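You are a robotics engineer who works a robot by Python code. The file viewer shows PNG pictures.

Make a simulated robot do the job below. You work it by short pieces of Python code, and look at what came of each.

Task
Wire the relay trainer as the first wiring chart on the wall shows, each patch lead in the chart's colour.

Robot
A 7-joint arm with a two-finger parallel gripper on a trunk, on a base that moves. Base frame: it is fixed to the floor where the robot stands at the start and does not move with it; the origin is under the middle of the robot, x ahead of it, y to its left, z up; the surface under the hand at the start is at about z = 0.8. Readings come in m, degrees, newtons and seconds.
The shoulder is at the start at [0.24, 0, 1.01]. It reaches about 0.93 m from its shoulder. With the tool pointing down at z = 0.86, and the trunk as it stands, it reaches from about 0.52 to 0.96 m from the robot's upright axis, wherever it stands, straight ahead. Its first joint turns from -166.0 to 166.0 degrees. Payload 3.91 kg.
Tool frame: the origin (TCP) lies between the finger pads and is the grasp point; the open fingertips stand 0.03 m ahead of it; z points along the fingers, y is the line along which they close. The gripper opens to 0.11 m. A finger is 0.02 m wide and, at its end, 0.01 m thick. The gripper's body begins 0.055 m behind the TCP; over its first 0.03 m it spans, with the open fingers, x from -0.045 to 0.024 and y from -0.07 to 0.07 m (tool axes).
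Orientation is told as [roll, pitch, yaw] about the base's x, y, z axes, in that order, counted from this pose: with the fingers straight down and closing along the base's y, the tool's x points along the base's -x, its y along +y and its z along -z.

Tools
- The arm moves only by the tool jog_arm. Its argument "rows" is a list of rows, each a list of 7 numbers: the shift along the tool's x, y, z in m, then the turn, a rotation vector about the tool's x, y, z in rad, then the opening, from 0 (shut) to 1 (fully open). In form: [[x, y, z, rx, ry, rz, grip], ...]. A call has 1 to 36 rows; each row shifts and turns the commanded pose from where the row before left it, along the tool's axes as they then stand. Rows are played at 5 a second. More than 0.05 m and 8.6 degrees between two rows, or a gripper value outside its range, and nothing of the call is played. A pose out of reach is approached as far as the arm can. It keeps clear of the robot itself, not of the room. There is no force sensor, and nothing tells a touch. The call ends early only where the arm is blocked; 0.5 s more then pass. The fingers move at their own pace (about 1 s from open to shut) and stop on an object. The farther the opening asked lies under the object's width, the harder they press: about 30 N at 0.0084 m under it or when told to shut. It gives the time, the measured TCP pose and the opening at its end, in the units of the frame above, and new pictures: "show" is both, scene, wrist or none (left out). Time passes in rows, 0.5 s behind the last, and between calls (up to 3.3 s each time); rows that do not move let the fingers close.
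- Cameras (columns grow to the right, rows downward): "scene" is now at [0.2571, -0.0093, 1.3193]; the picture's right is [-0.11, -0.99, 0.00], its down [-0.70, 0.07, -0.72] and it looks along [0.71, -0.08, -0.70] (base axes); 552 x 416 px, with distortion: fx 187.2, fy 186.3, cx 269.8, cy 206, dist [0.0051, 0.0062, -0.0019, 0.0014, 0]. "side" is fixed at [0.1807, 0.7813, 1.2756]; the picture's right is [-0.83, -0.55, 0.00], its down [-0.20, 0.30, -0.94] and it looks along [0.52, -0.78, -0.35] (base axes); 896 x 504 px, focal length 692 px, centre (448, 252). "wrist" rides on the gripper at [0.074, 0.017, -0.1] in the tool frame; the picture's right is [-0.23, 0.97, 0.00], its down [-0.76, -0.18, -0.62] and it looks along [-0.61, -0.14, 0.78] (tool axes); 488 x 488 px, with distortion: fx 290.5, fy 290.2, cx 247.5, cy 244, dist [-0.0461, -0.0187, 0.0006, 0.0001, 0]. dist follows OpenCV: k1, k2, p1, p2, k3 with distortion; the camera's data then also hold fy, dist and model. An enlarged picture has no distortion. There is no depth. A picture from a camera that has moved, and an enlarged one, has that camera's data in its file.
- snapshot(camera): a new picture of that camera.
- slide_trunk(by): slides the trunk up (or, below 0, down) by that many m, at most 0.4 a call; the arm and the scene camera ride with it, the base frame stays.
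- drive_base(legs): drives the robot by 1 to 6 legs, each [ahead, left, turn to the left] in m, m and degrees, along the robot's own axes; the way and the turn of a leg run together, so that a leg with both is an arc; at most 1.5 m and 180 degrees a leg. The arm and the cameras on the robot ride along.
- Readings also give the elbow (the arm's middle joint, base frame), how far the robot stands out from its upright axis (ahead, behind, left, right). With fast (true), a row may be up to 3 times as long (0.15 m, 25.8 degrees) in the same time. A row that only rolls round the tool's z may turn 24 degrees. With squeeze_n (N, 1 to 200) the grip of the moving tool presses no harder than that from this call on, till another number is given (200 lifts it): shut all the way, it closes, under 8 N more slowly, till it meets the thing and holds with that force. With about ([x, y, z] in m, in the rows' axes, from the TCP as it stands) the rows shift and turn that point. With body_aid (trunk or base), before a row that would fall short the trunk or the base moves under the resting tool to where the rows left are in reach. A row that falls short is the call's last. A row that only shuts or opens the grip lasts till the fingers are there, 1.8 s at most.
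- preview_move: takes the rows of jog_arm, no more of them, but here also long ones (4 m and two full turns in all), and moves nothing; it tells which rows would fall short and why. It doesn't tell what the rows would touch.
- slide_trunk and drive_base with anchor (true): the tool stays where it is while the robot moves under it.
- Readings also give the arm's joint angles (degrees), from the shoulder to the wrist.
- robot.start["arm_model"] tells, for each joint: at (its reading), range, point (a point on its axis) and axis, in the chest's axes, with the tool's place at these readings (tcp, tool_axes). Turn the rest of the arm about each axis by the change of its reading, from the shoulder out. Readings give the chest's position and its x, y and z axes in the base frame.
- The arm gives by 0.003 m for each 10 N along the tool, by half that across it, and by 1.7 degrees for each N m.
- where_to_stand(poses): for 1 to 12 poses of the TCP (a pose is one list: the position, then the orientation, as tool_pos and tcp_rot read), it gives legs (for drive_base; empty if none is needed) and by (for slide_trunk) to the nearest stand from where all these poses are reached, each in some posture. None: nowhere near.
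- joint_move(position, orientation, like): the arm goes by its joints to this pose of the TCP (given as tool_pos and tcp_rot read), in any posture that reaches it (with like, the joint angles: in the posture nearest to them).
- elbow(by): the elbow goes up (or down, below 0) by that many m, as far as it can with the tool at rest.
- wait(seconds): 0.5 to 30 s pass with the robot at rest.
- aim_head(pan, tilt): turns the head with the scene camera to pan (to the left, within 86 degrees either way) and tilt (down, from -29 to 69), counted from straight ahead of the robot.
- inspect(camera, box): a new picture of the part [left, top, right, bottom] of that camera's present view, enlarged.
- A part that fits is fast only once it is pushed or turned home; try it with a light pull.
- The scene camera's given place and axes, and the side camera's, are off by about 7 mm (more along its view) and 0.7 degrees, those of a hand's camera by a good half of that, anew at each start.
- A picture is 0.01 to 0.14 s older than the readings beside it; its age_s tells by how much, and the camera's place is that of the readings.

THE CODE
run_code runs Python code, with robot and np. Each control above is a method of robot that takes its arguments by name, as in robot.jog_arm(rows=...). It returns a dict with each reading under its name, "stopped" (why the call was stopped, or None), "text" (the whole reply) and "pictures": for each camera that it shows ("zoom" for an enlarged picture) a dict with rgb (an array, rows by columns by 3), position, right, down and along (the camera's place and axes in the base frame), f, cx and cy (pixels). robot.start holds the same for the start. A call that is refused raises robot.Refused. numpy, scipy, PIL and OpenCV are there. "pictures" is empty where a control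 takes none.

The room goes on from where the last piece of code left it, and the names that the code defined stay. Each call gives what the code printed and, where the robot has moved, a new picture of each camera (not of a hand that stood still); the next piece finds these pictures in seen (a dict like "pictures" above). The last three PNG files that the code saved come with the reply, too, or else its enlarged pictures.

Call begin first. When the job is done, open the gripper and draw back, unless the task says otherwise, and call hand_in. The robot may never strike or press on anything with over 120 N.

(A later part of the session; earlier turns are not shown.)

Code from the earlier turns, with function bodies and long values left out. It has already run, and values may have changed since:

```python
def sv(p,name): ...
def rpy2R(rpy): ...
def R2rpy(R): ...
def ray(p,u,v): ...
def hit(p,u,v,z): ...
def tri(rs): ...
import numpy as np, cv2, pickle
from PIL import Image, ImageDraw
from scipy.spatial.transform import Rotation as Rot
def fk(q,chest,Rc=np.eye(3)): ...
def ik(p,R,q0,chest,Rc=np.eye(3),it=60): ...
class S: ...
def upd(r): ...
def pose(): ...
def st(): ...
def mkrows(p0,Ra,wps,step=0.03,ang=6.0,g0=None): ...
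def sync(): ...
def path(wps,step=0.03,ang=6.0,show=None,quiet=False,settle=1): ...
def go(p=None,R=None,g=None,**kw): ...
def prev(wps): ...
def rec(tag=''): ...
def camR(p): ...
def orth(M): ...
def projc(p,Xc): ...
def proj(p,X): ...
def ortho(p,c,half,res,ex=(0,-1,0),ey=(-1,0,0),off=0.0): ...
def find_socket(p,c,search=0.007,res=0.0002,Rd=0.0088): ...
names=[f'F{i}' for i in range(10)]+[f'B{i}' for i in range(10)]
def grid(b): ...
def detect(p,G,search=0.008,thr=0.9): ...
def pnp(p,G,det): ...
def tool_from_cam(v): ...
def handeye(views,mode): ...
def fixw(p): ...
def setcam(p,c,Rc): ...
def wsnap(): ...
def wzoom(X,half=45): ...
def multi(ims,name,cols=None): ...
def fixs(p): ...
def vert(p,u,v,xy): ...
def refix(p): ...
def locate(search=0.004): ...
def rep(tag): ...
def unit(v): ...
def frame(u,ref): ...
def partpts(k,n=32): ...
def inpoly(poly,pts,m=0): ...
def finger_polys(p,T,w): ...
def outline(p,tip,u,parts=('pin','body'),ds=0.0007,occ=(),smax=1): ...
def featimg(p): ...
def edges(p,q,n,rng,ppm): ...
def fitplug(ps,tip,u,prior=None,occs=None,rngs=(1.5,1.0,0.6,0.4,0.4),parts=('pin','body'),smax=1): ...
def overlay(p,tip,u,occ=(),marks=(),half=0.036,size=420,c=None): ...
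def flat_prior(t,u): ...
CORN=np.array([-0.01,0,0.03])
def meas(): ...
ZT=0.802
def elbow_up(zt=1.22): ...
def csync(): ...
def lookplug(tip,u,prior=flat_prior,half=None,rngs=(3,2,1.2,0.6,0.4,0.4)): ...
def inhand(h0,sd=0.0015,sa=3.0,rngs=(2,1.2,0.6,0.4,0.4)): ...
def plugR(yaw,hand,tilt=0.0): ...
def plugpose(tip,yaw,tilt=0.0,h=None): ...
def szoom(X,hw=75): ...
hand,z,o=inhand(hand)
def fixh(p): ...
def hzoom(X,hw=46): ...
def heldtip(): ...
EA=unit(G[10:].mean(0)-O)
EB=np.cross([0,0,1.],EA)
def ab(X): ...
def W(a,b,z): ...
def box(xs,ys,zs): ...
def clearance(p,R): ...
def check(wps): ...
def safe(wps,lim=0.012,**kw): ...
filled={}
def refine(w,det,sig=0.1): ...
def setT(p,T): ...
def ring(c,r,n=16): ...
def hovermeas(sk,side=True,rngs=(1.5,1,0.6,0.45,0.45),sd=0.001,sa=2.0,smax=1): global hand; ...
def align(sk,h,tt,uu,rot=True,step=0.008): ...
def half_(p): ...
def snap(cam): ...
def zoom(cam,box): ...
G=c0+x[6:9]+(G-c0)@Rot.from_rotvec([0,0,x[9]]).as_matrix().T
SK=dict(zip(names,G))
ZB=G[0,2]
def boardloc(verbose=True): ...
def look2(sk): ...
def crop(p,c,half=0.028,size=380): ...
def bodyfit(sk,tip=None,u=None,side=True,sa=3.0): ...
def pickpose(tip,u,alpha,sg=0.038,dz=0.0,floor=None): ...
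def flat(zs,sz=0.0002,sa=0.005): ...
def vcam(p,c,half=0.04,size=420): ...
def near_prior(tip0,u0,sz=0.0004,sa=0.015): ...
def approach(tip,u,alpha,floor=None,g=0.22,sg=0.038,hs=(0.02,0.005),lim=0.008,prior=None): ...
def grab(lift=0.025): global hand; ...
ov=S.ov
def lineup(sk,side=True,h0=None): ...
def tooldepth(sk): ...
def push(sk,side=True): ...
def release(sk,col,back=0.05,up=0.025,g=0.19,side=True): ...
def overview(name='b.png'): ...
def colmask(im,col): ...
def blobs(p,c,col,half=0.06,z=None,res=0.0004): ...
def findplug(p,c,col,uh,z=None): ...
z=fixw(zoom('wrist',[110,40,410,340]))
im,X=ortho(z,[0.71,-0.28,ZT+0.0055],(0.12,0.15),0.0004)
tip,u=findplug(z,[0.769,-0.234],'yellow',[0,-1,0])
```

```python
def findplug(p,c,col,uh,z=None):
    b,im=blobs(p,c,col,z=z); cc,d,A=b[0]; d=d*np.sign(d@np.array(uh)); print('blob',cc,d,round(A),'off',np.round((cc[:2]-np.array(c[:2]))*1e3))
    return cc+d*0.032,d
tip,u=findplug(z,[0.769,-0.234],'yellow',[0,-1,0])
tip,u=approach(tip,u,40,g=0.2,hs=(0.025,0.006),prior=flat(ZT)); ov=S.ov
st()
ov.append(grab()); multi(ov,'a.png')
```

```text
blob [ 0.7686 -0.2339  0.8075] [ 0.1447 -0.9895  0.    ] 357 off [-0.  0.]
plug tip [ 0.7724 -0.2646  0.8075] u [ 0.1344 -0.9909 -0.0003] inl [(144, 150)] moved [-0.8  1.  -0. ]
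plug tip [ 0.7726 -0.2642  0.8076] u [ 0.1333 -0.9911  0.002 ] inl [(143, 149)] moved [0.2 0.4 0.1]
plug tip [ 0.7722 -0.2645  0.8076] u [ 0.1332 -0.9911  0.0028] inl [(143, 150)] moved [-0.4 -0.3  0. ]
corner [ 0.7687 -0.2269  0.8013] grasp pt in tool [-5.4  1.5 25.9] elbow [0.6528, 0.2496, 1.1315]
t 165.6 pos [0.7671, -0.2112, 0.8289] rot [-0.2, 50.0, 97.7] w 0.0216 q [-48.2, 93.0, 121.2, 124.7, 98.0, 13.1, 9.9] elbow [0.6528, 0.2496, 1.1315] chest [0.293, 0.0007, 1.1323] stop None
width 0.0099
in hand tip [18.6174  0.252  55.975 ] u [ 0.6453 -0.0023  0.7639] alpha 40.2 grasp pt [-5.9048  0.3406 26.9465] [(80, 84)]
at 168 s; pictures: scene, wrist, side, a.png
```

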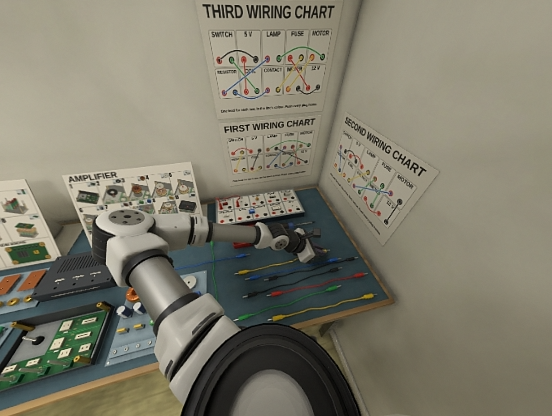

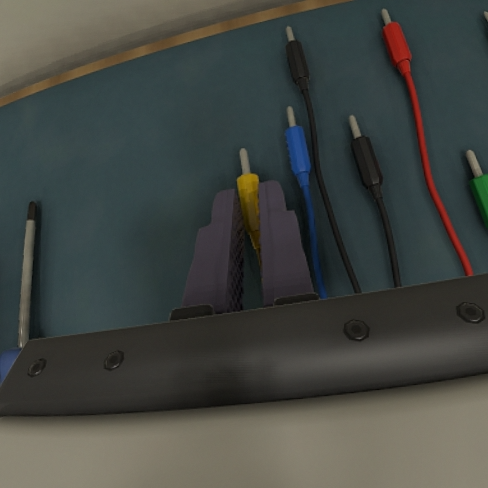

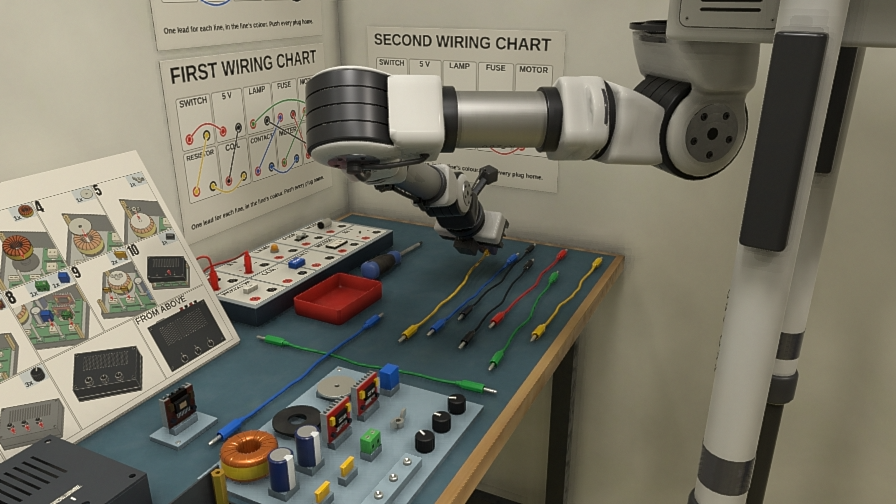

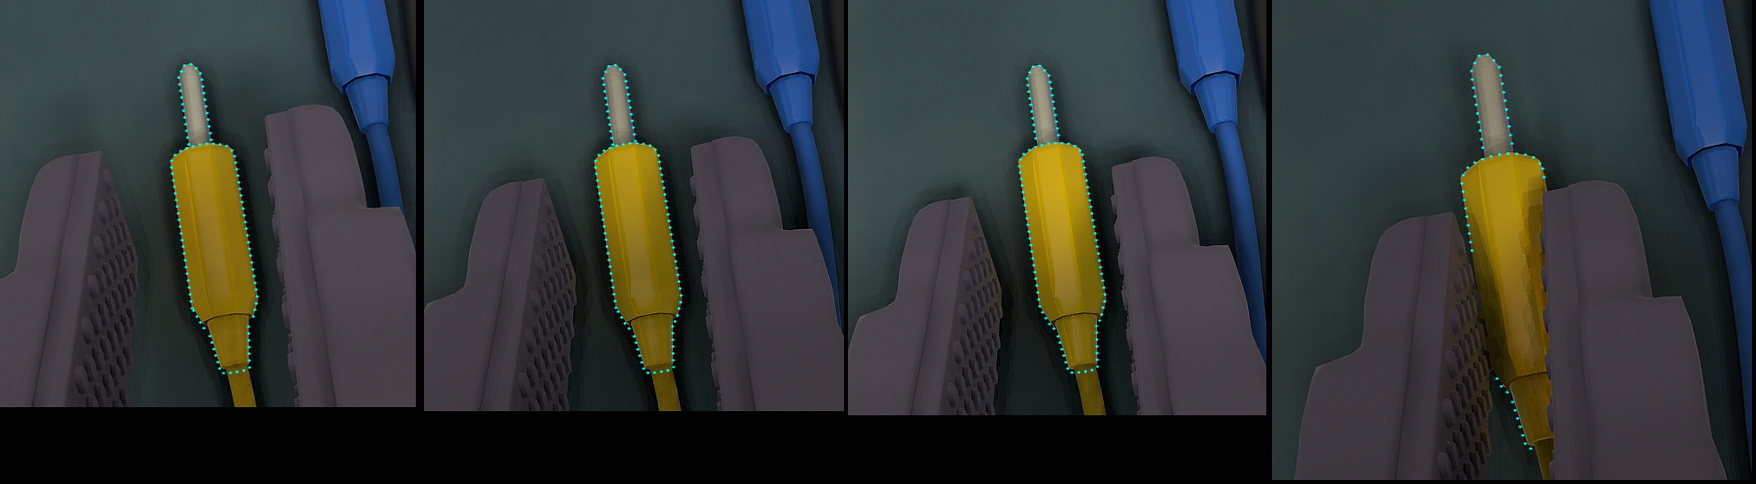

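```python
def hoist(far,dest,yaw=0):
    p,R=S.p,S.R; far=np.array([far[0],far[1],0.])
    mid=(p+far)/2; yw=R2rpy(R)[2]
    x=max(far[0],0.76)
    wps=[([p[0]*0.7+x*0.3,p[1]*0.6+far[1]*0.4,0.95],rpy2R([0,30,min(yw,90)])),plugpose([x,far[1]-0.06,0.95],60),plugpose([x+0.01,far[1]-0.04,1.03],45),plugpose([x+0.04,far[1]-0.04,1.09],30),plugpose([dest[0],dest[1],1.085],yaw)]
    safe(wps,step=0.018,ang=5,settle=10)
def seefree(c):
    a=szoom(c,90); b=hzoom(c); a=vcam(a,np.array(c),0.06,480); b=vcam(b,np.array(c),0.06,480); S.fa,S.fb=a,b
    return a,b
hoist([0.73,0.04],[0.953,-0.06])
a,b=seefree([0.98,-0.06,0.89]); multi([a,b],'a.png')
```

```text
clear {'back': 0.237, 'right': 0.194, 'poster': 0.295, 'board': 0.141, 'table': 0.064}
at [ 0.9299 -0.0594  1.1383] [0.0, -40.2, -0.3] err mm [-1.2  1.  -1.5] deg [-0.1 -0.  -0.3] w 0.0099 q [-53 106  74 116 106  80 113] elb [0.62 0.25 1.24]
at 180 s; pictures: scene, wrist, side, a.png
```

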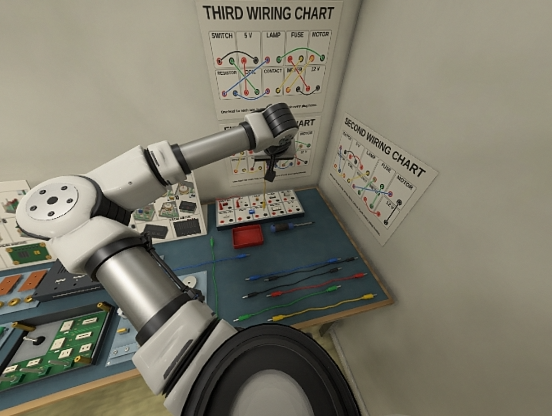

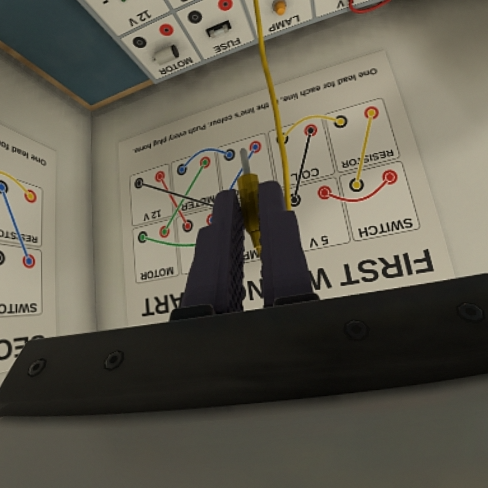

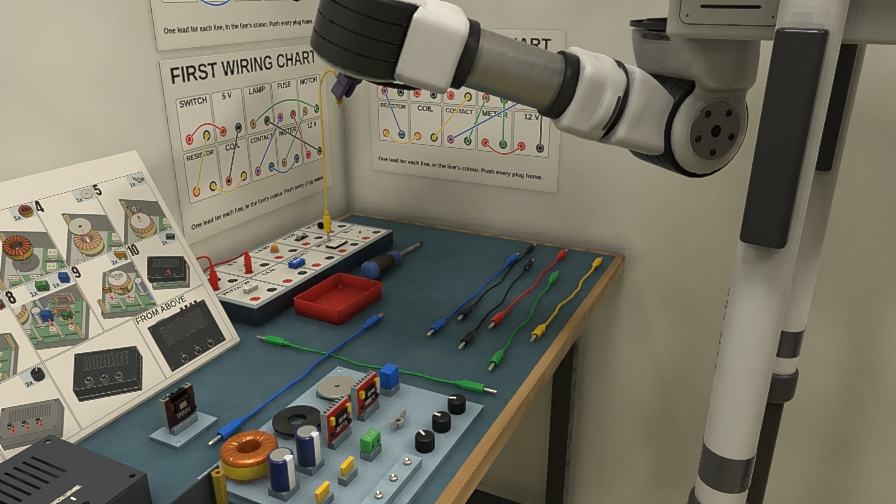

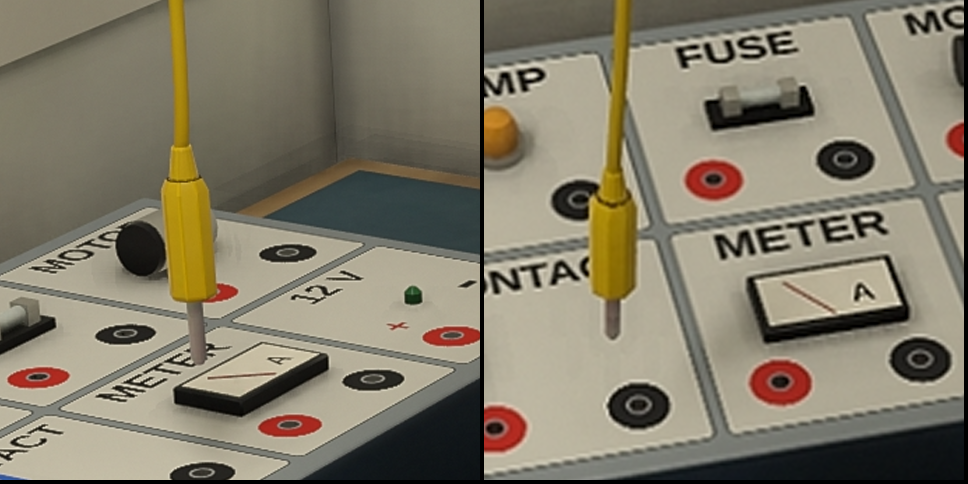

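```python
def laydown(pa,pb,A,d,yaw=0,extra=()):
    ft,e=tri([ray(S.fa,*pa),ray(S.fb,*pb)]); off=ft-heldtip(); print('free tip',ft,np.round(e,4),'off',off)
    A=np.array(A); d=unit([d[0],d[1],0]); Z=np.array([0,0,1.]); h=A-off
    cur=heldtip()
    safe([plugpose([h[0],h[1],cur[2]],yaw)],step=0.008,settle=6,quiet=True)
    safe([plugpose(h+0.012*Z,yaw)+(None,0.008),plugpose(h,yaw),plugpose(h+0.03*d-0.008*Z,yaw),plugpose(h+0.055*d-0.03*Z,yaw),plugpose(h+0.07*d-0.065*Z,yaw)],step=0.006,settle=2,quiet=True)
laydown((199,364),(129,339),[0.976,-0.060,ZB],EB)
elbow_up(1.26)
safe([plugpose([0.975,0.07,0.94],10),plugpose(SK['B1']+[-0.02,-0.002,0.045],15),plugpose(SK['B1']+[0,0,0.028],15)],step=0.01,ang=3,settle=3)
elbow_up(1.22)
overview(); lineup('B1')
```

```text
free tip [ 0.9691 -0.031   0.8682] [0.0003 0.0003] off [ 0.0169  0.0277 -0.2155]
elbow [0.596 0.28  1.242]
clear {'back': 0.13, 'right': 0.301, 'poster': 0.051, 'board': 0.102, 'table': 0.123}
at [1.0173 0.1151 0.9148] [0.3, -40.2, 14.4] err mm [ 1.1 -2.1 -3.4] deg [ 0.1  0.  -0.4] w 0.0099 q [-58  96 105 102 127  57 106] elb [0.61 0.29 1.17]
elbow [0.616 0.273 1.211]
  sockets ['B1', 'B3', 'B4'] corr mm [ 0.3 -0.2  0.5] maxres 1.8
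  tip-socket mm [ 1.6  -1.65 25.51] tilt deg [0.3 0.8] inl [(71, 83), (60, 77)] hand tip [18.6  0.6 56.4] alpha 39.6
  sockets ['B3', 'B4'] corr mm [-0.2 -0.3 -0.4] maxres 0.4
  tip-socket mm [-0.45  2.47  8.75] tilt deg [-0.5  0. ] inl [(75, 83), (58, 75)] hand tip [18.6  0.6 56.6] alpha 40.1
  sockets ['B3', 'B4'] corr mm [0.  0.5 0. ] maxres 0.3
  tip-socket mm [-0.7  -0.58  3.33] tilt deg [-0.6 -0. ] inl [(69, 82), (64, 75)] hand tip [18.7  0.7 56.4] alpha 40.3
at 197 s; pictures: scene, wrist, side, b.png, a.png
```

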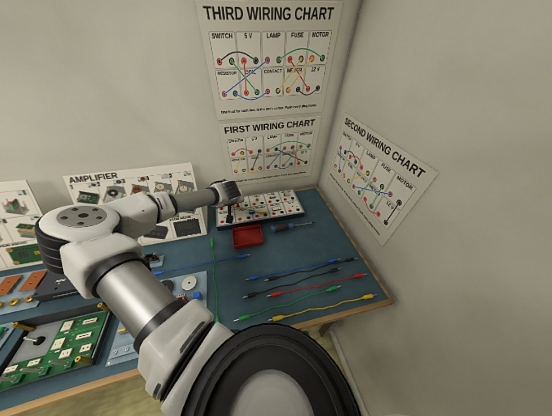

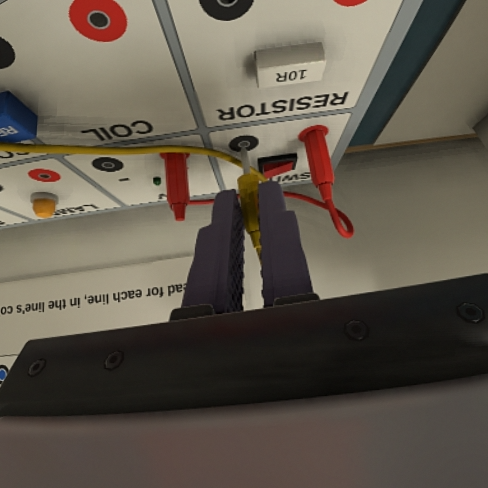

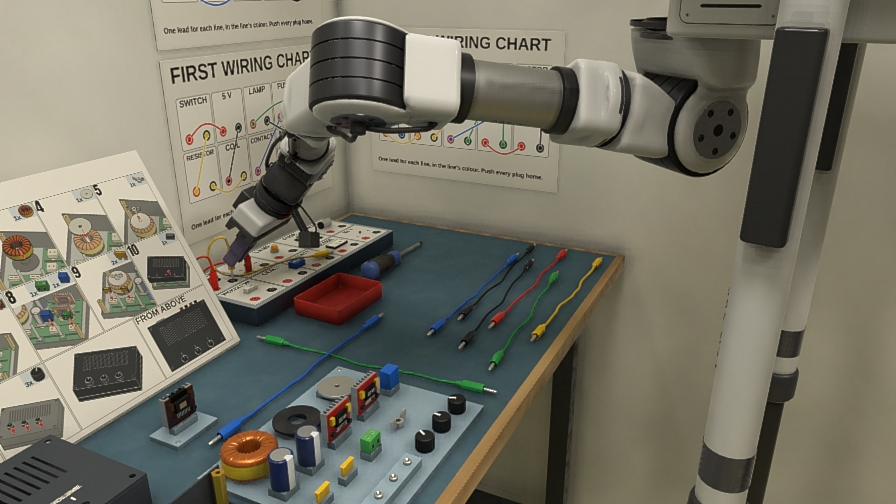

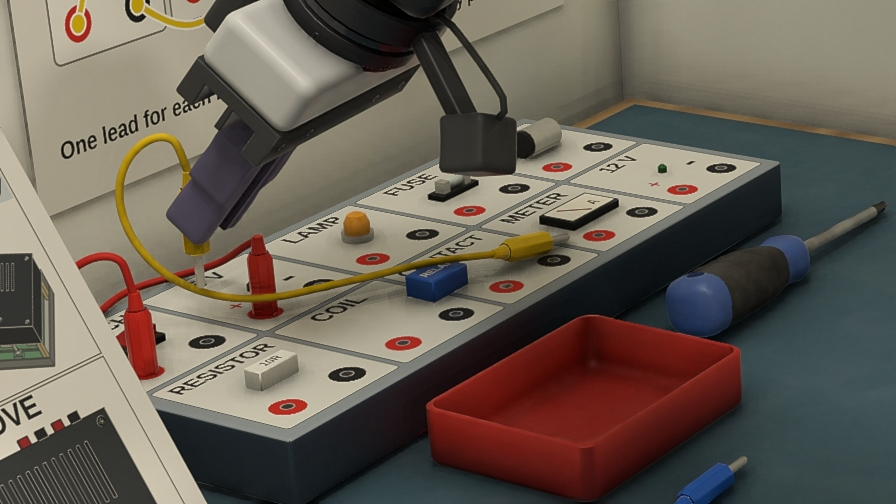

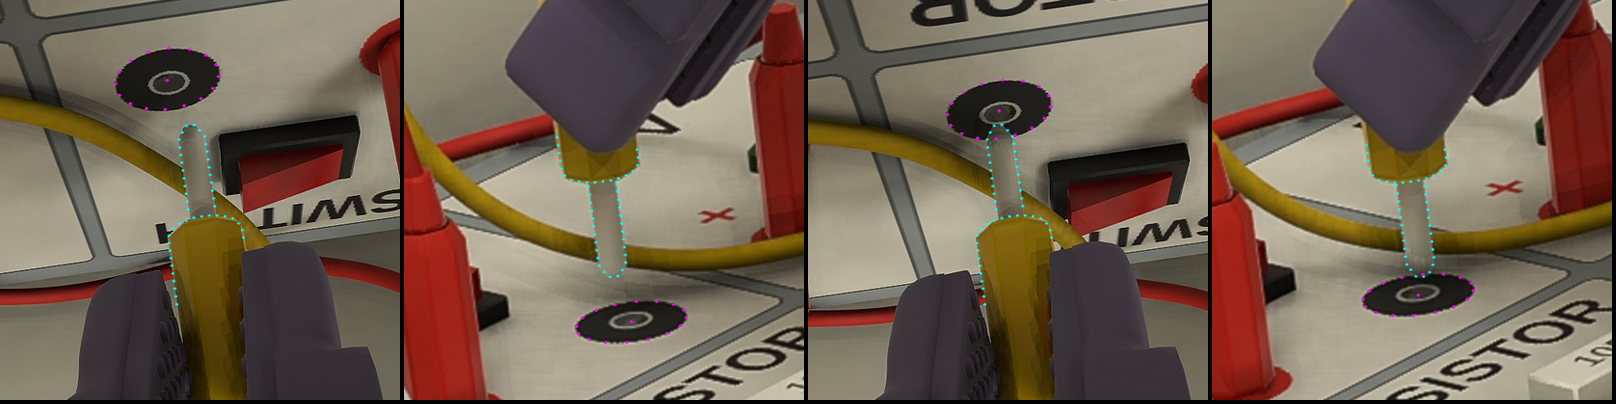

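```python
def push(sk,side=True):
    tt,uu=S.tu
    align(sk,-0.0055,tt,uu,rot=False,step=0.002)
    d=tooldepth(sk); log=[round(float(d),1)]
    if d<3.0:
        multi(look2(sk),'b.png'); go(S.p+[0,0,0.011],step=0.003,settle=2,quiet=True); raise RuntimeError('did not enter %s'%log)
    go(S.p+[0,0,-0.0085],step=0.002,settle=1,quiet=True); d=tooldepth(sk); log.append(round(float(d),1))
    if d<8.0:
        multi(look2(sk),'b.png'); go(S.p+[0,0,0.005],step=0.003,settle=2,quiet=True); raise RuntimeError('stiff %s'%log)
    fw=unit(S.R[:,2]*[1,1,0]); cmd=14
    for dz in (8,2,2,2):
        go(S.p+[0,0,-dz*1e-3]+fw*0.00012*dz,step=0.002,settle=2,quiet=True); cmd+=dz; d=tooldepth(sk); log.append(round(float(d),1))
        if d>15.8: break
    if d<=15.8:
        multi(look2(sk),'b.png'); go(S.p+[0,0,(cmd-18)*1e-3],step=0.003,settle=2,quiet=True); raise RuntimeError('not home %s'%log)
    go(S.p+[0,0,(cmd-15.0)*1e-3]-fw*0.00012*(cmd-14),step=0.003,settle=2,quiet=True)
    d=tooldepth(sk); print('  depths',log,'last cmd',cmd,'under light pull',round(float(d),1)); S.ovp=[]
    go(S.p+[0,0,-0.002],step=0.003,settle=1,quiet=True)
    if d<15.8: multi(look2(sk),'b.png'); raise RuntimeError('came up on pull')
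push('B1'); release('B1','yellow',g=0.17); overview()
```

```text
depths [5.7, 11.6, 17.0] last cmd 22 under light pull 17.1
at [0.9862 0.1082 0.9354] [-0.8, -39.7, 15.2] err mm [ 1.  -2.  -1.8] deg [0.1 0.1 0. ] w 0.0187 q [-60 108 110 109 122  52  98] elb [0.6  0.28 1.23]
  depth mm 16.42 tilt [-0.9 -0.5] [(97, 105), (87, 102)] tool says [-30.5  -8.6  44.9] cmd [-31.   -7.6  46.4]
at 207 s; pictures: scene, wrist, side, a.png, b.png
```

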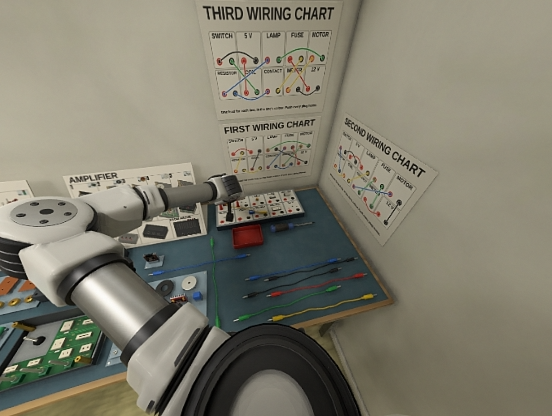

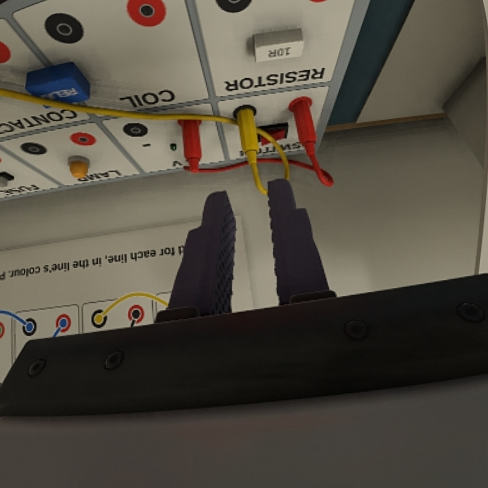

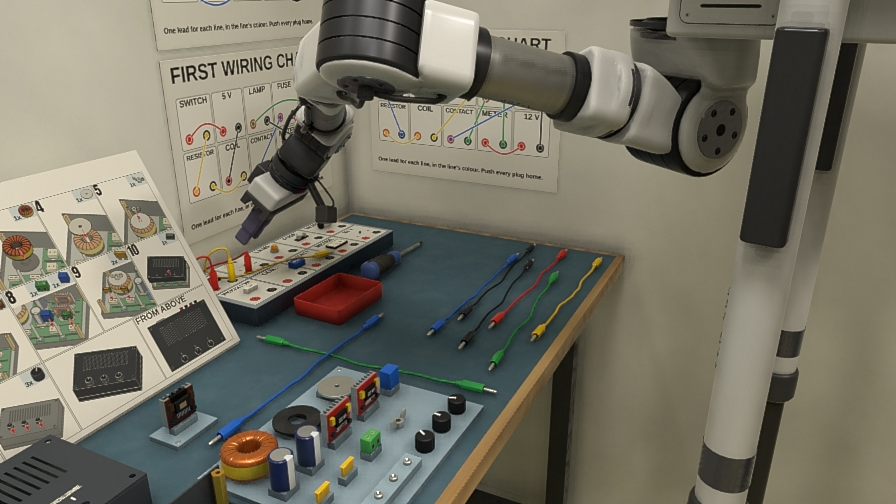

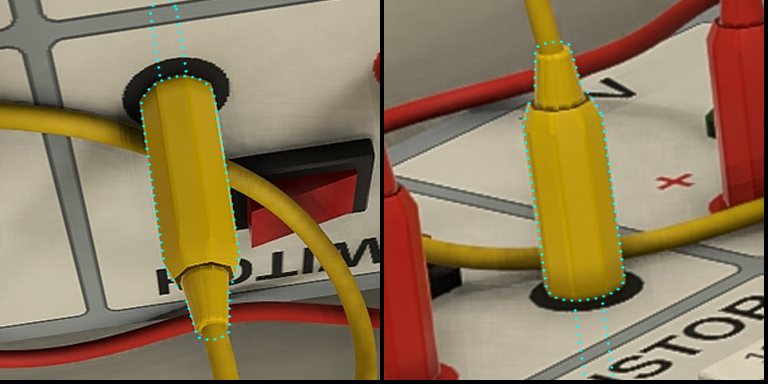

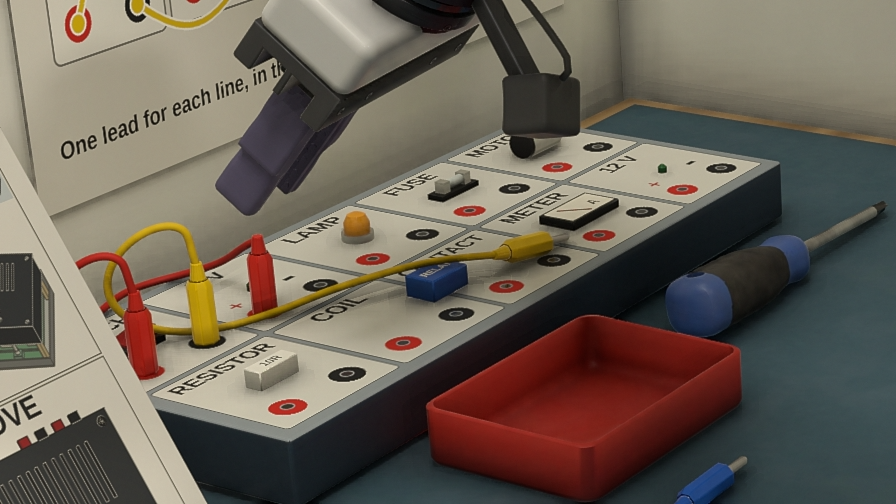

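```python
def findfree(col,c,uh,floor,side=True):
    w,n=boardloc(False); T=w['T']; c=np.array([c[0],c[1],floor+0.007]); uv=np.clip(proj(w,c),80,408)
    z=setT(zoom('wrist',[uv[0]-80,uv[1]-80,uv[0]+80,uv[1]+80]),T)
    tip,u=findplug(z,c,col,uh,z=floor+0.007); cc=tip-u*0.032
    uv=np.clip(proj(w,tip-u*0.026),55,433); z=setT(zoom('wrist',[uv[0]-55,uv[1]-55,uv[0]+55,uv[1]+55]),T); zs=szoom(cc)
    occ=[finger_polys(q,T,S.last['grip_width']) for q in (z,zs)]; best=None
    o,d=ray(z,*proj(z,cc))
    for el,h in ((0,0.0055),(10.5,0.0082)):
        uu=u*np.cos(np.radians(el))+[0,0,-np.sin(np.radians(el))]; c2=o+d*(floor+h-o[2])/d[2]; t0=c2+uu*0.032
        t1,u1,inl=fitplug([z],t0,uu,near_prior(t0,uu,0.0003,0.005),occ[:1],rngs=(3,2,1,0.6,0.4))
        t2,u2,inl2=fitplug([z,zs] if side else [z],t1,u1,near_prior(t0,uu,0.002,0.06),occ,rngs=(1.5,1,0.6,0.4))
        sc=sum(i[0] for i in inl2); print('  hyp',el,t2,u2,inl,inl2)
        if best is None or sc>best[0]: best=(sc,t2,u2)
    _,tip,u=best; multi([overlay(z,tip,u,occ[0]),overlay(zs,tip,u)],'a.png'); return tip,u
def hoverfree(c,yaw,floor,pitch=42,h=0.05,via=None):
    R=rpy2R([0,pitch,yaw]); p=np.array([c[0],c[1],floor+h])-R@CORN
    v=via if via is not None else [((S.p+p)/2*[1,1,0]+[-0.03,0,max(S.p[2],p[2])+0.05],rpy2R([0,0,(yaw+R2rpy(S.R)[2])/2]),0.3)]
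    safe(v+[(p+[0,0,0.03],R,0.3),(p,R,0.3)],step=0.025,ang=7,settle=3)
    elbow_up(1.2)
hoverfree([0.983,-0.012],95,ZB)
tip,u=findfree('yellow',[0.984,-0.025],-EB,ZB)
```

```text
clear {'back': 0.105, 'right': 0.352, 'poster': 0.063, 'board': 0.09, 'table': 0.123}
at [ 0.9843 -0.0008  0.9128] [0.3, 41.9, 95.4] err mm [ 2.4 -1.4 -1.6] deg [0.1 0.2 0.2] w 0.0326 q [-53  85  95  79  55  65  69] elb [0.64 0.26 1.1 ]
elbow [0.654 0.242 1.202]
blob [ 0.9865 -0.0287  0.8424] [ 0.0447 -0.999   0.    ] 351 off [ 2. -4.]
  hyp 0 [ 0.9881 -0.0602  0.8398] [ 0.0548 -0.9931 -0.1038] [(126, 152)] [(134, 149), (34, 115)]
  hyp 10.5 [ 0.9883 -0.0602  0.8381] [ 0.0585 -0.9866 -0.1523] [(134, 147)] [(140, 148), (79, 113)]
at 212 s; pictures: scene, wrist, side, a.png
```

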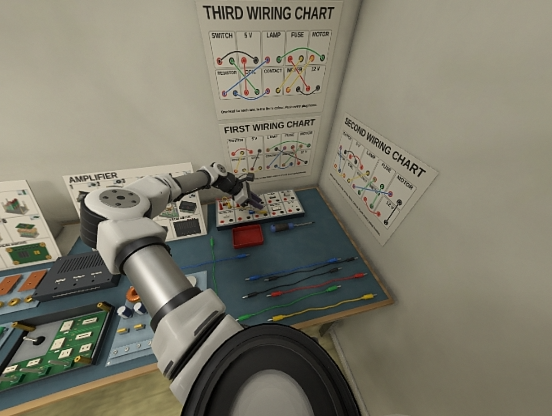

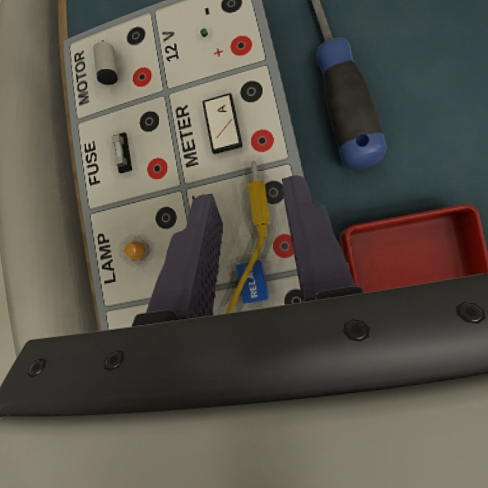

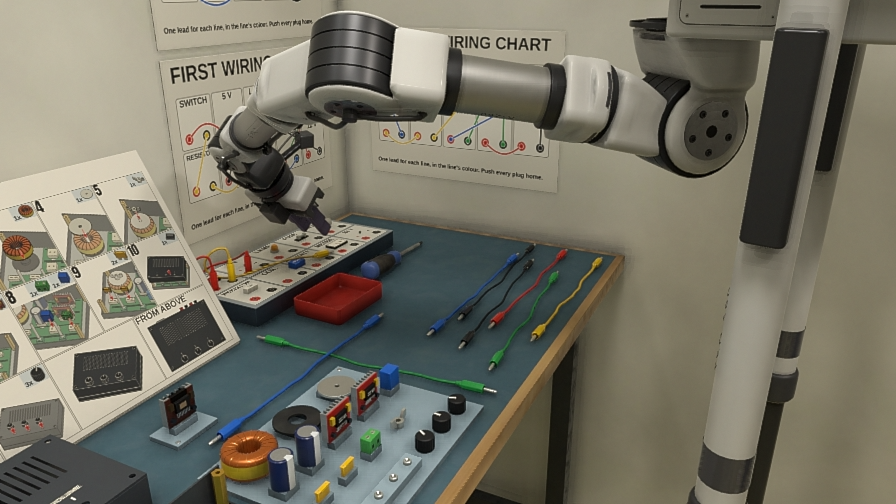

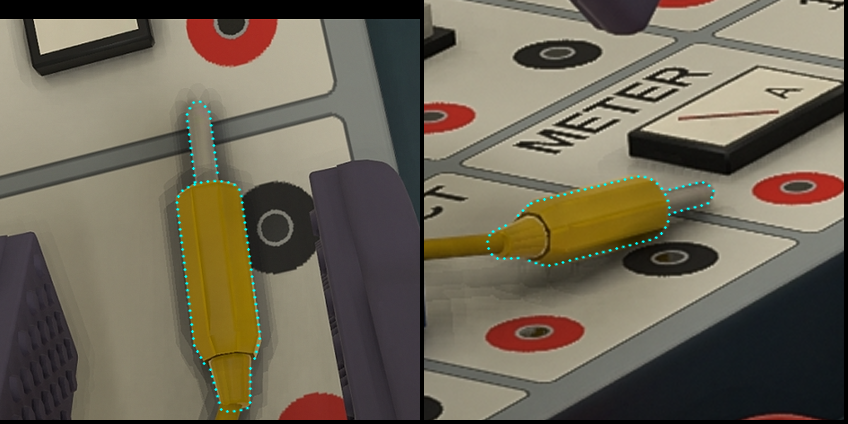

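```python
tip,u=approach(tip,u,40,floor=ZB,sg=0.039,hs=(0.025,0.006)); ov=S.ov[-1:]
ov.append(grab()); multi(ov,'c.png')
safe([(S.p+[0,0.005,0.03],None),plugpose(W(-0.04,0.06,0.89),45),plugpose(W(-0.075,0.16,0.875),20),plugpose(W(-0.045,0.2,0.87),20),plugpose(SK['F0']+[0,0,0.025],20)],step=0.012,ang=4,settle=3)
elbow_up(1.22); overview(); lineup('F0')
```

```text
plug tip [ 0.9886 -0.0605  0.8386] u [ 0.0562 -0.9886 -0.1397] inl [(142, 150)] moved [ 0.3 -0.3  0.6]
plug tip [ 0.988  -0.0602  0.8387] u [ 0.055  -0.989  -0.1376] inl [(139, 150)] moved [-0.5  0.3  0.1]
plug tip [ 0.9891 -0.0611  0.839 ] u [ 0.0549 -0.9898 -0.1313] inl [(137, 149)] moved [ 1.  -0.9  0.4]
corner [ 0.986  -0.0221  0.8374] grasp pt in tool [-4.5 -0.9 26. ] elbow [0.6658, 0.2363, 1.1613]
width 0.0102
in hand tip [20.4045  1.2387 55.635 ] u [0.6654 0.0317 0.7458] alpha 41.7 grasp pt [-4.8811  0.0344 27.2946] [(75, 83)]
clear {'back': 0.101, 'right': 0.26, 'poster': 0.057, 'board': 0.069, 'table': 0.103}
at [0.9319 0.145  0.9137] [-2.3, -41.9, 21.5] err mm [-0.6  0.8 -1.8] deg [ 0.2 -0.1 -0. ] w 0.0102 q [-68 106 111 119 133  55  88] elb [0.55 0.31 1.22]
  sockets ['F0', 'F1', 'F2', 'F3', 'B3', 'B4'] corr mm [-0.1  0.1 -0.3] maxres 1.1
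  tip-socket mm [-1.02  1.08 24.16] tilt deg [ 0.4 -0.5] inl [(79, 82), (50, 75)] hand tip [20.6  0.9 55.1] alpha 41.7
  sockets ['F0', 'F1', 'F2', 'F3', 'B3', 'B4'] corr mm [-0.1 -0.4 -0.6] maxres 1.6
  tip-socket mm [-1.34  1.58  9.59] tilt deg [0.4 0.3] inl [(79, 82), (52, 74)] hand tip [20.5  0.9 55.1] alpha 41.1
  sockets ['F1', 'F2', 'F3', 'B3', 'B4'] corr mm [-0.7  0.5 -0.1] maxres 1.2
  tip-socket mm [ 0.68 -0.47  1.8 ] tilt deg [0.6 0.2] inl [(77, 82), (60, 74)] hand tip [20.6  0.9 54.9] alpha 41.0
at 231 s; pictures: scene, wrist, side, c.png, b.png, a.png
```

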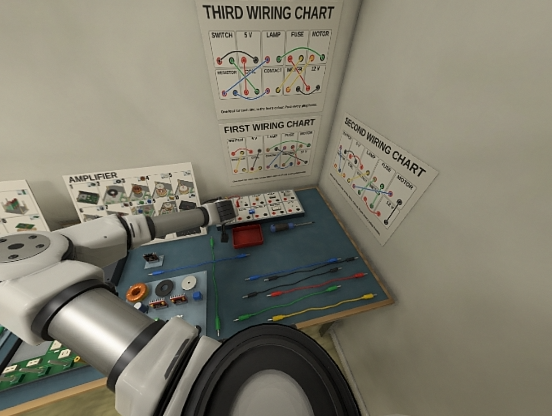

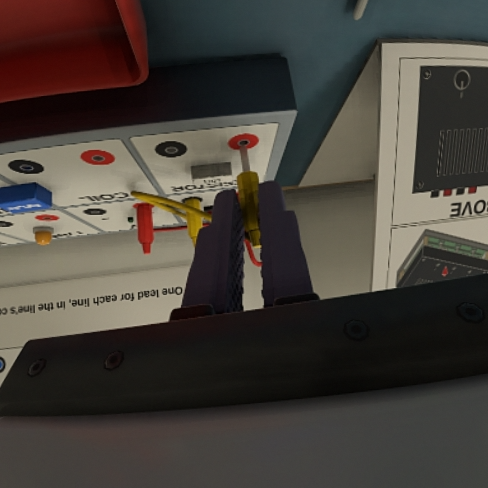

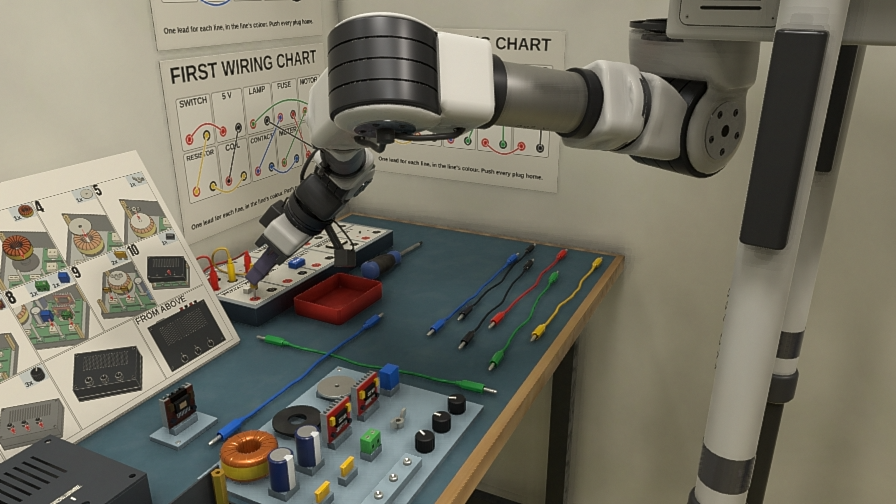

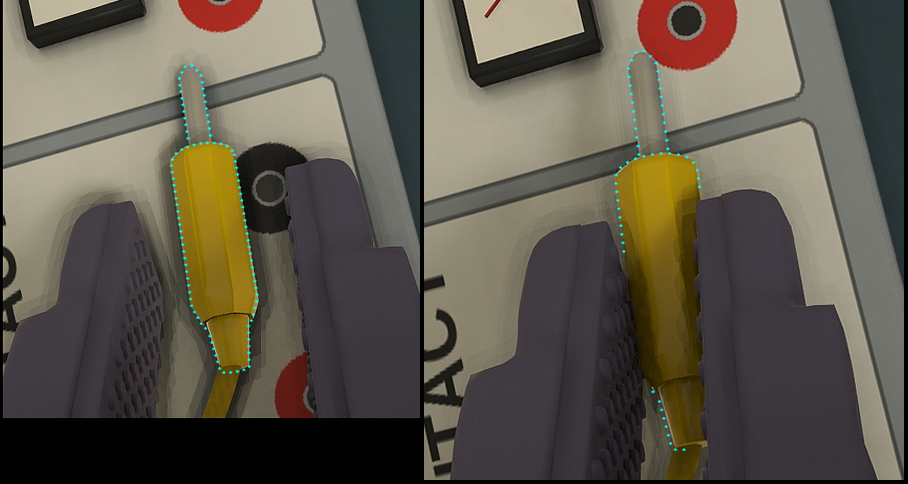

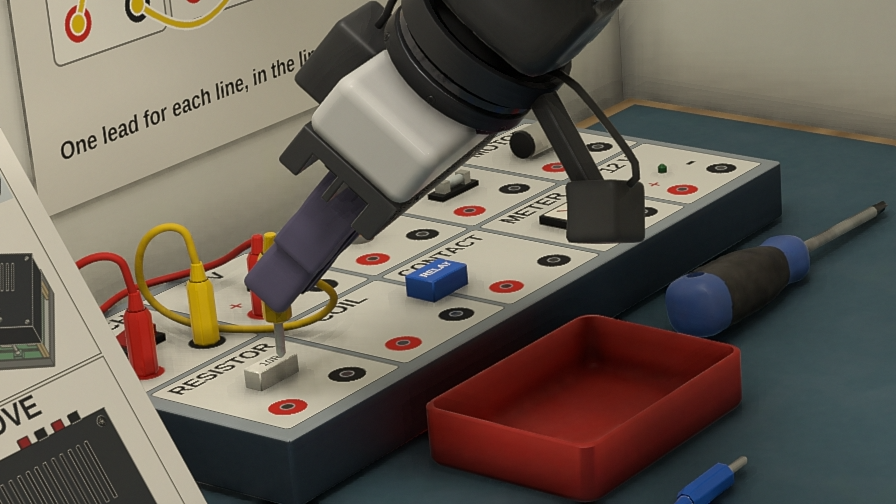

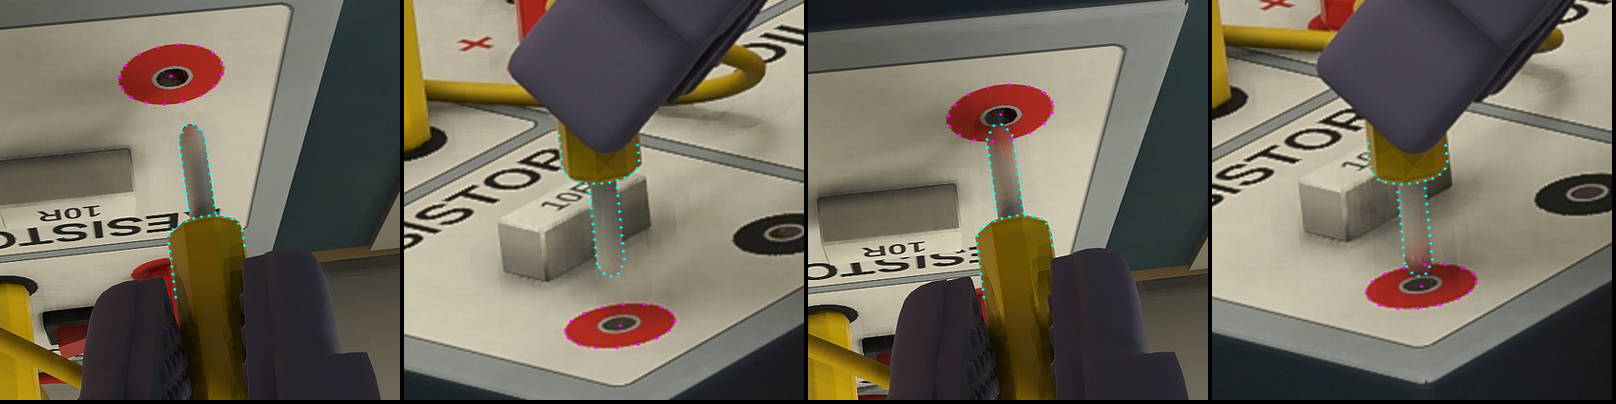

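```python
push('F0'); release('F0','yellow'); overview()
```

```text
depths [4.1, 10.5, 16.2] last cmd 22 under light pull 16.7
at [0.9028 0.1323 0.9355] [-1.6, -41.5, 21.2] err mm [ 0.9 -0.9  0. ] deg [-0.2  0.1  0.1] w 0.0208 q [-71 109 108 125 131  57  86] elb [0.54 0.32 1.24]
  depth mm 16.42 tilt [ 1.  -0.2] [(93, 105), (81, 101)] tool says [-31.2 -11.7  46.1] cmd [-31.5 -10.8  45.3]
at 240 s; pictures: scene, wrist, side, a.png, b.png
```

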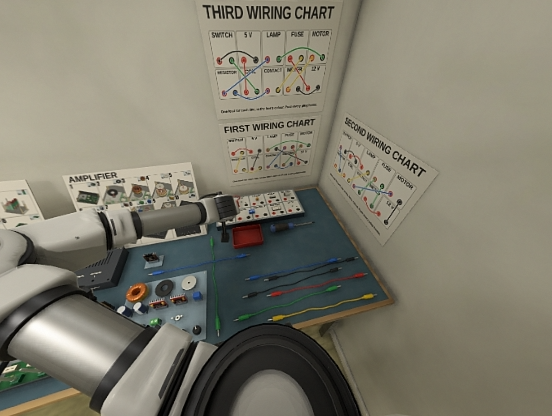

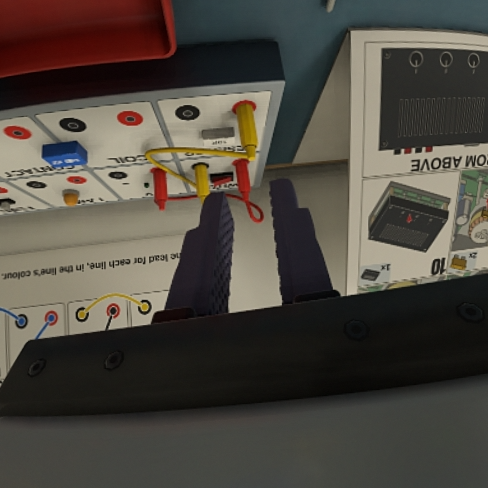

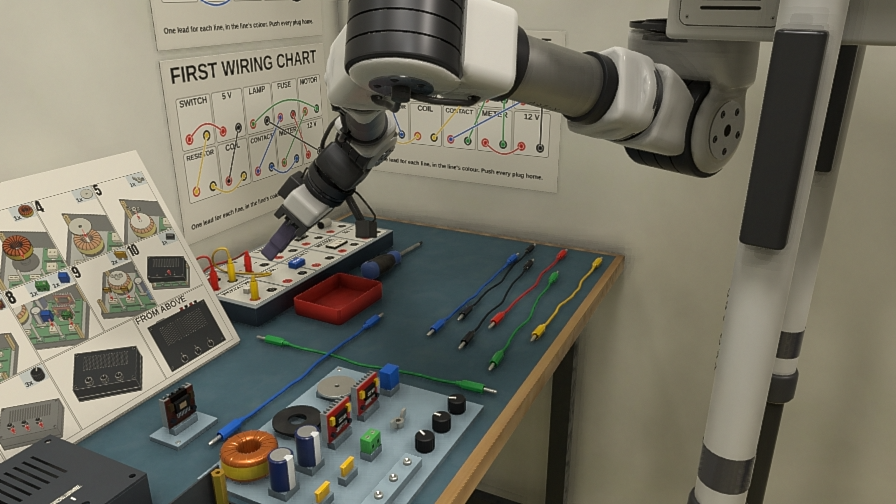

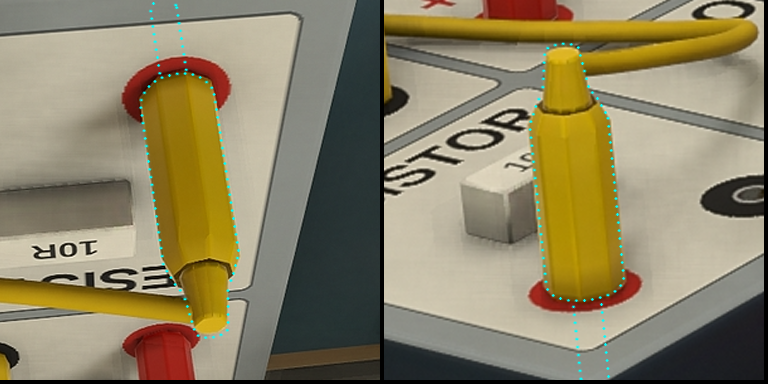

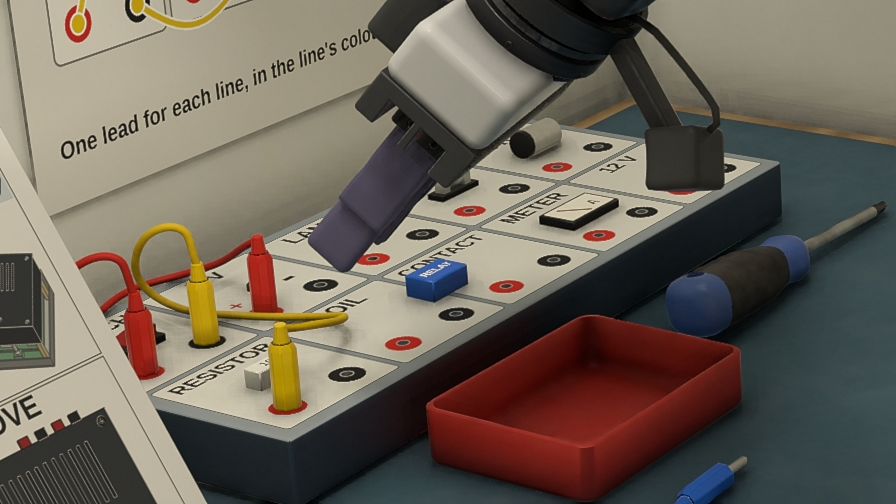

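```python
def topick(c,uh,alpha=40,h=0.05,g=0.2):
    uh=unit(uh); p,R=pickpose(np.array([c[0],c[1],ZT+0.0055])+uh*0.032,uh,alpha,dz=h)
    wps=[(S.p+[-0.01,0,0.04],None,g),([0.85,-0.05,1.0],rpy2R([0,0,55])),(p+[0.02,0,0.05],R),(p,R)]
    safe(wps,step=0.035,ang=7,settle=3)
topick([0.642,-0.235],[0.21,-0.98,0]); st()
sv(hzoom(W(0.04,0.0,0.85),55),'b.png')
z=wzoom([0.642,-0.235,0.8075],70); sv(z,'a.png')
```

```text
{'back': np.float64(0.243), 'right': np.float64(0.206), 'poster': np.float64(0.144), 'board': np.float64(0.146), 'table': np.float64(0.077)} would fall short: row 3, 4 (row 3: joint 4 at its end (1 is at the shoulder); short by 0.029 m and 7.0 degrees; the last pose is in reach with the trunk moved by -0.3 m; with body_aid the robot looks for a place from which the rows are in reach)
Traceback (most recent call last):
  File "code52", line 6, in <module>
    topick([0.642,-0.235],[0.21,-0.98,0]); st()
    ~~~~~~^^^^^^^^^^^^^^^^^^^^^^^^^^^^^^^
  File "code52", line 5, in topick
    safe(wps,step=0.035,ang=7,settle=3)
    ~~~~^^^^^^^^^^^^^^^^^^^^^^^^^^^^^^^
  File "code28", line 26, in safe
    print({k:round(v,3) for k,v in c.items()},t); raise RuntimeError('not safe')
                                                  ^^^^^^^^^^^^^^^^^^^^^^^^^^^^^^
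RuntimeError: not safe
at 240 s; pictures: scene, wrist, side
```

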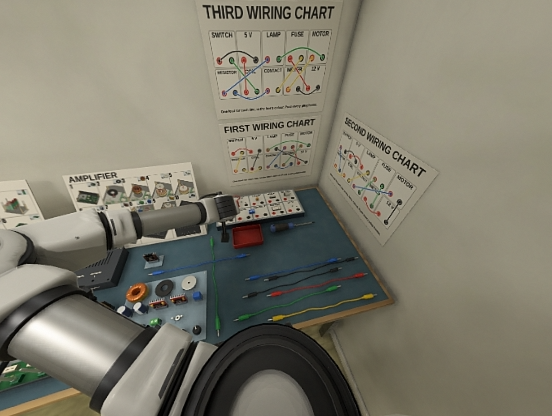

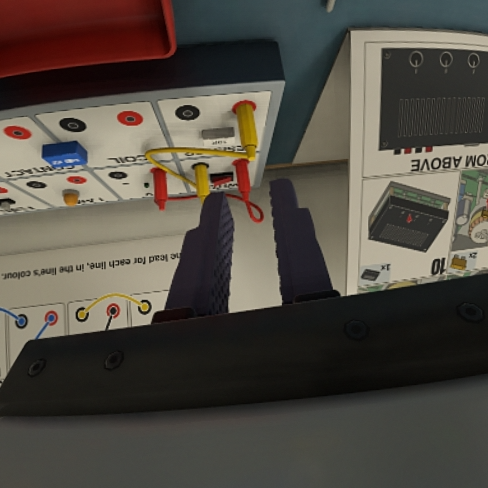

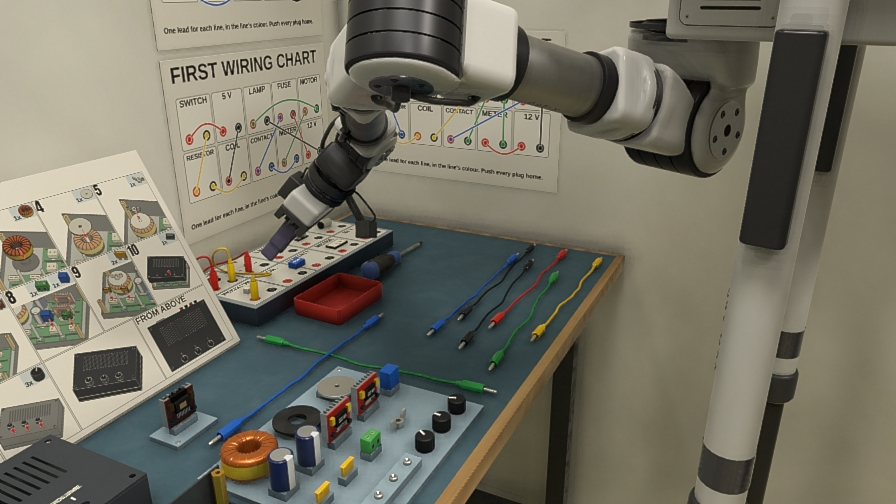

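```python
safe([(S.p+[-0.01,0,0.04],None,0.2),([0.97,-0.03,0.98],rpy2R([0,-10,20]))],step=0.03,settle=3)
w,n=boardloc()
r=upd(robot.drive_base(legs=[[-0.06,0,0]])); print(r['robot x, y, heading']); upd(robot.wait(seconds=1)); csync()
for k,(p,rpy) in enumerate([([0.97,-0.03,0.98],[0,-10,20]),([1.0,-0.1,0.95],[0,-35,10])]):
    safe([(p,rpy2R(rpy))],settle=3)
    w=wsnap(); d=detect(w,G,search=0.008); d={i:v for i,v in d.items() if names[i] not in filled}; c,Rc,e=pnp(w,G,d)
    print(len(d),'cam offset mm',(c-w['position'])*1e3,np.degrees(Rot.from_matrix(Rc@camR(w).T).as_rotvec()),e)
    if k==0:
        im,X=ortho(fixw(zoom('wrist',[150,0,488,338])),W(0.06,0.05,0.845),(0.16,0.11),0.0004,-EB,-EA); Image.fromarray(im).save('a.png')
```

```text
clear {'back': 0.157, 'right': 0.267, 'poster': 0.144, 'board': 0.146, 'table': 0.14}
at [ 0.9691 -0.0306  0.9808] [0.0, -10.0, 20.0] err mm [-0.9 -0.6  0.8] deg [-0.  0. -0.] w 0.0208 q [-41 103  96  92  87  80 109] elb [0.68 0.21 1.22]
  sockets ['F3', 'F4', 'F5', 'F6', 'F7', 'B3', 'B5', 'B6', 'B7', 'F1', 'F2', 'F8', 'F9'] corr mm [ 0.5 -0.5  0.1] maxres 1.4
[0.0944, -0.0023, 0.3]
clear {'back': 0.157, 'right': 0.267, 'poster': 0.199, 'board': 0.195, 'table': 0.228}
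at [ 0.9714 -0.0319  0.9795] [0.1, -10.1, 20.2] err mm [ 1.4 -1.9 -0.5] deg [ 0.1 -0.1  0.2] w 0.0208 q [-33 101  97  76  87  81 118] elb [0.64 0.17 1.2 ]
15 cam offset mm [ 0.9032  0.6458 -0.4233] [-0.0477  0.0014 -0.0383] 0.03942233670769397
clear {'back': 0.158, 'right': 0.197, 'poster': 0.204, 'board': 0.146, 'table': 0.167}
at [ 0.9995 -0.1007  0.9489] [0.2, -35.1, 9.9] err mm [-0.5 -0.7 -1.1] deg [ 0.2 -0.1  0. ] w 0.0208 q [-29 101 105  88 113  64 102] elb [0.65 0.14 1.2 ]
10 cam offset mm [ 0.2372 -0.4406 -0.2542] [-0.0824 -0.1388 -0.0157] 0.04523427836664271
at 248 s; pictures: scene, wrist, side, a.png
```

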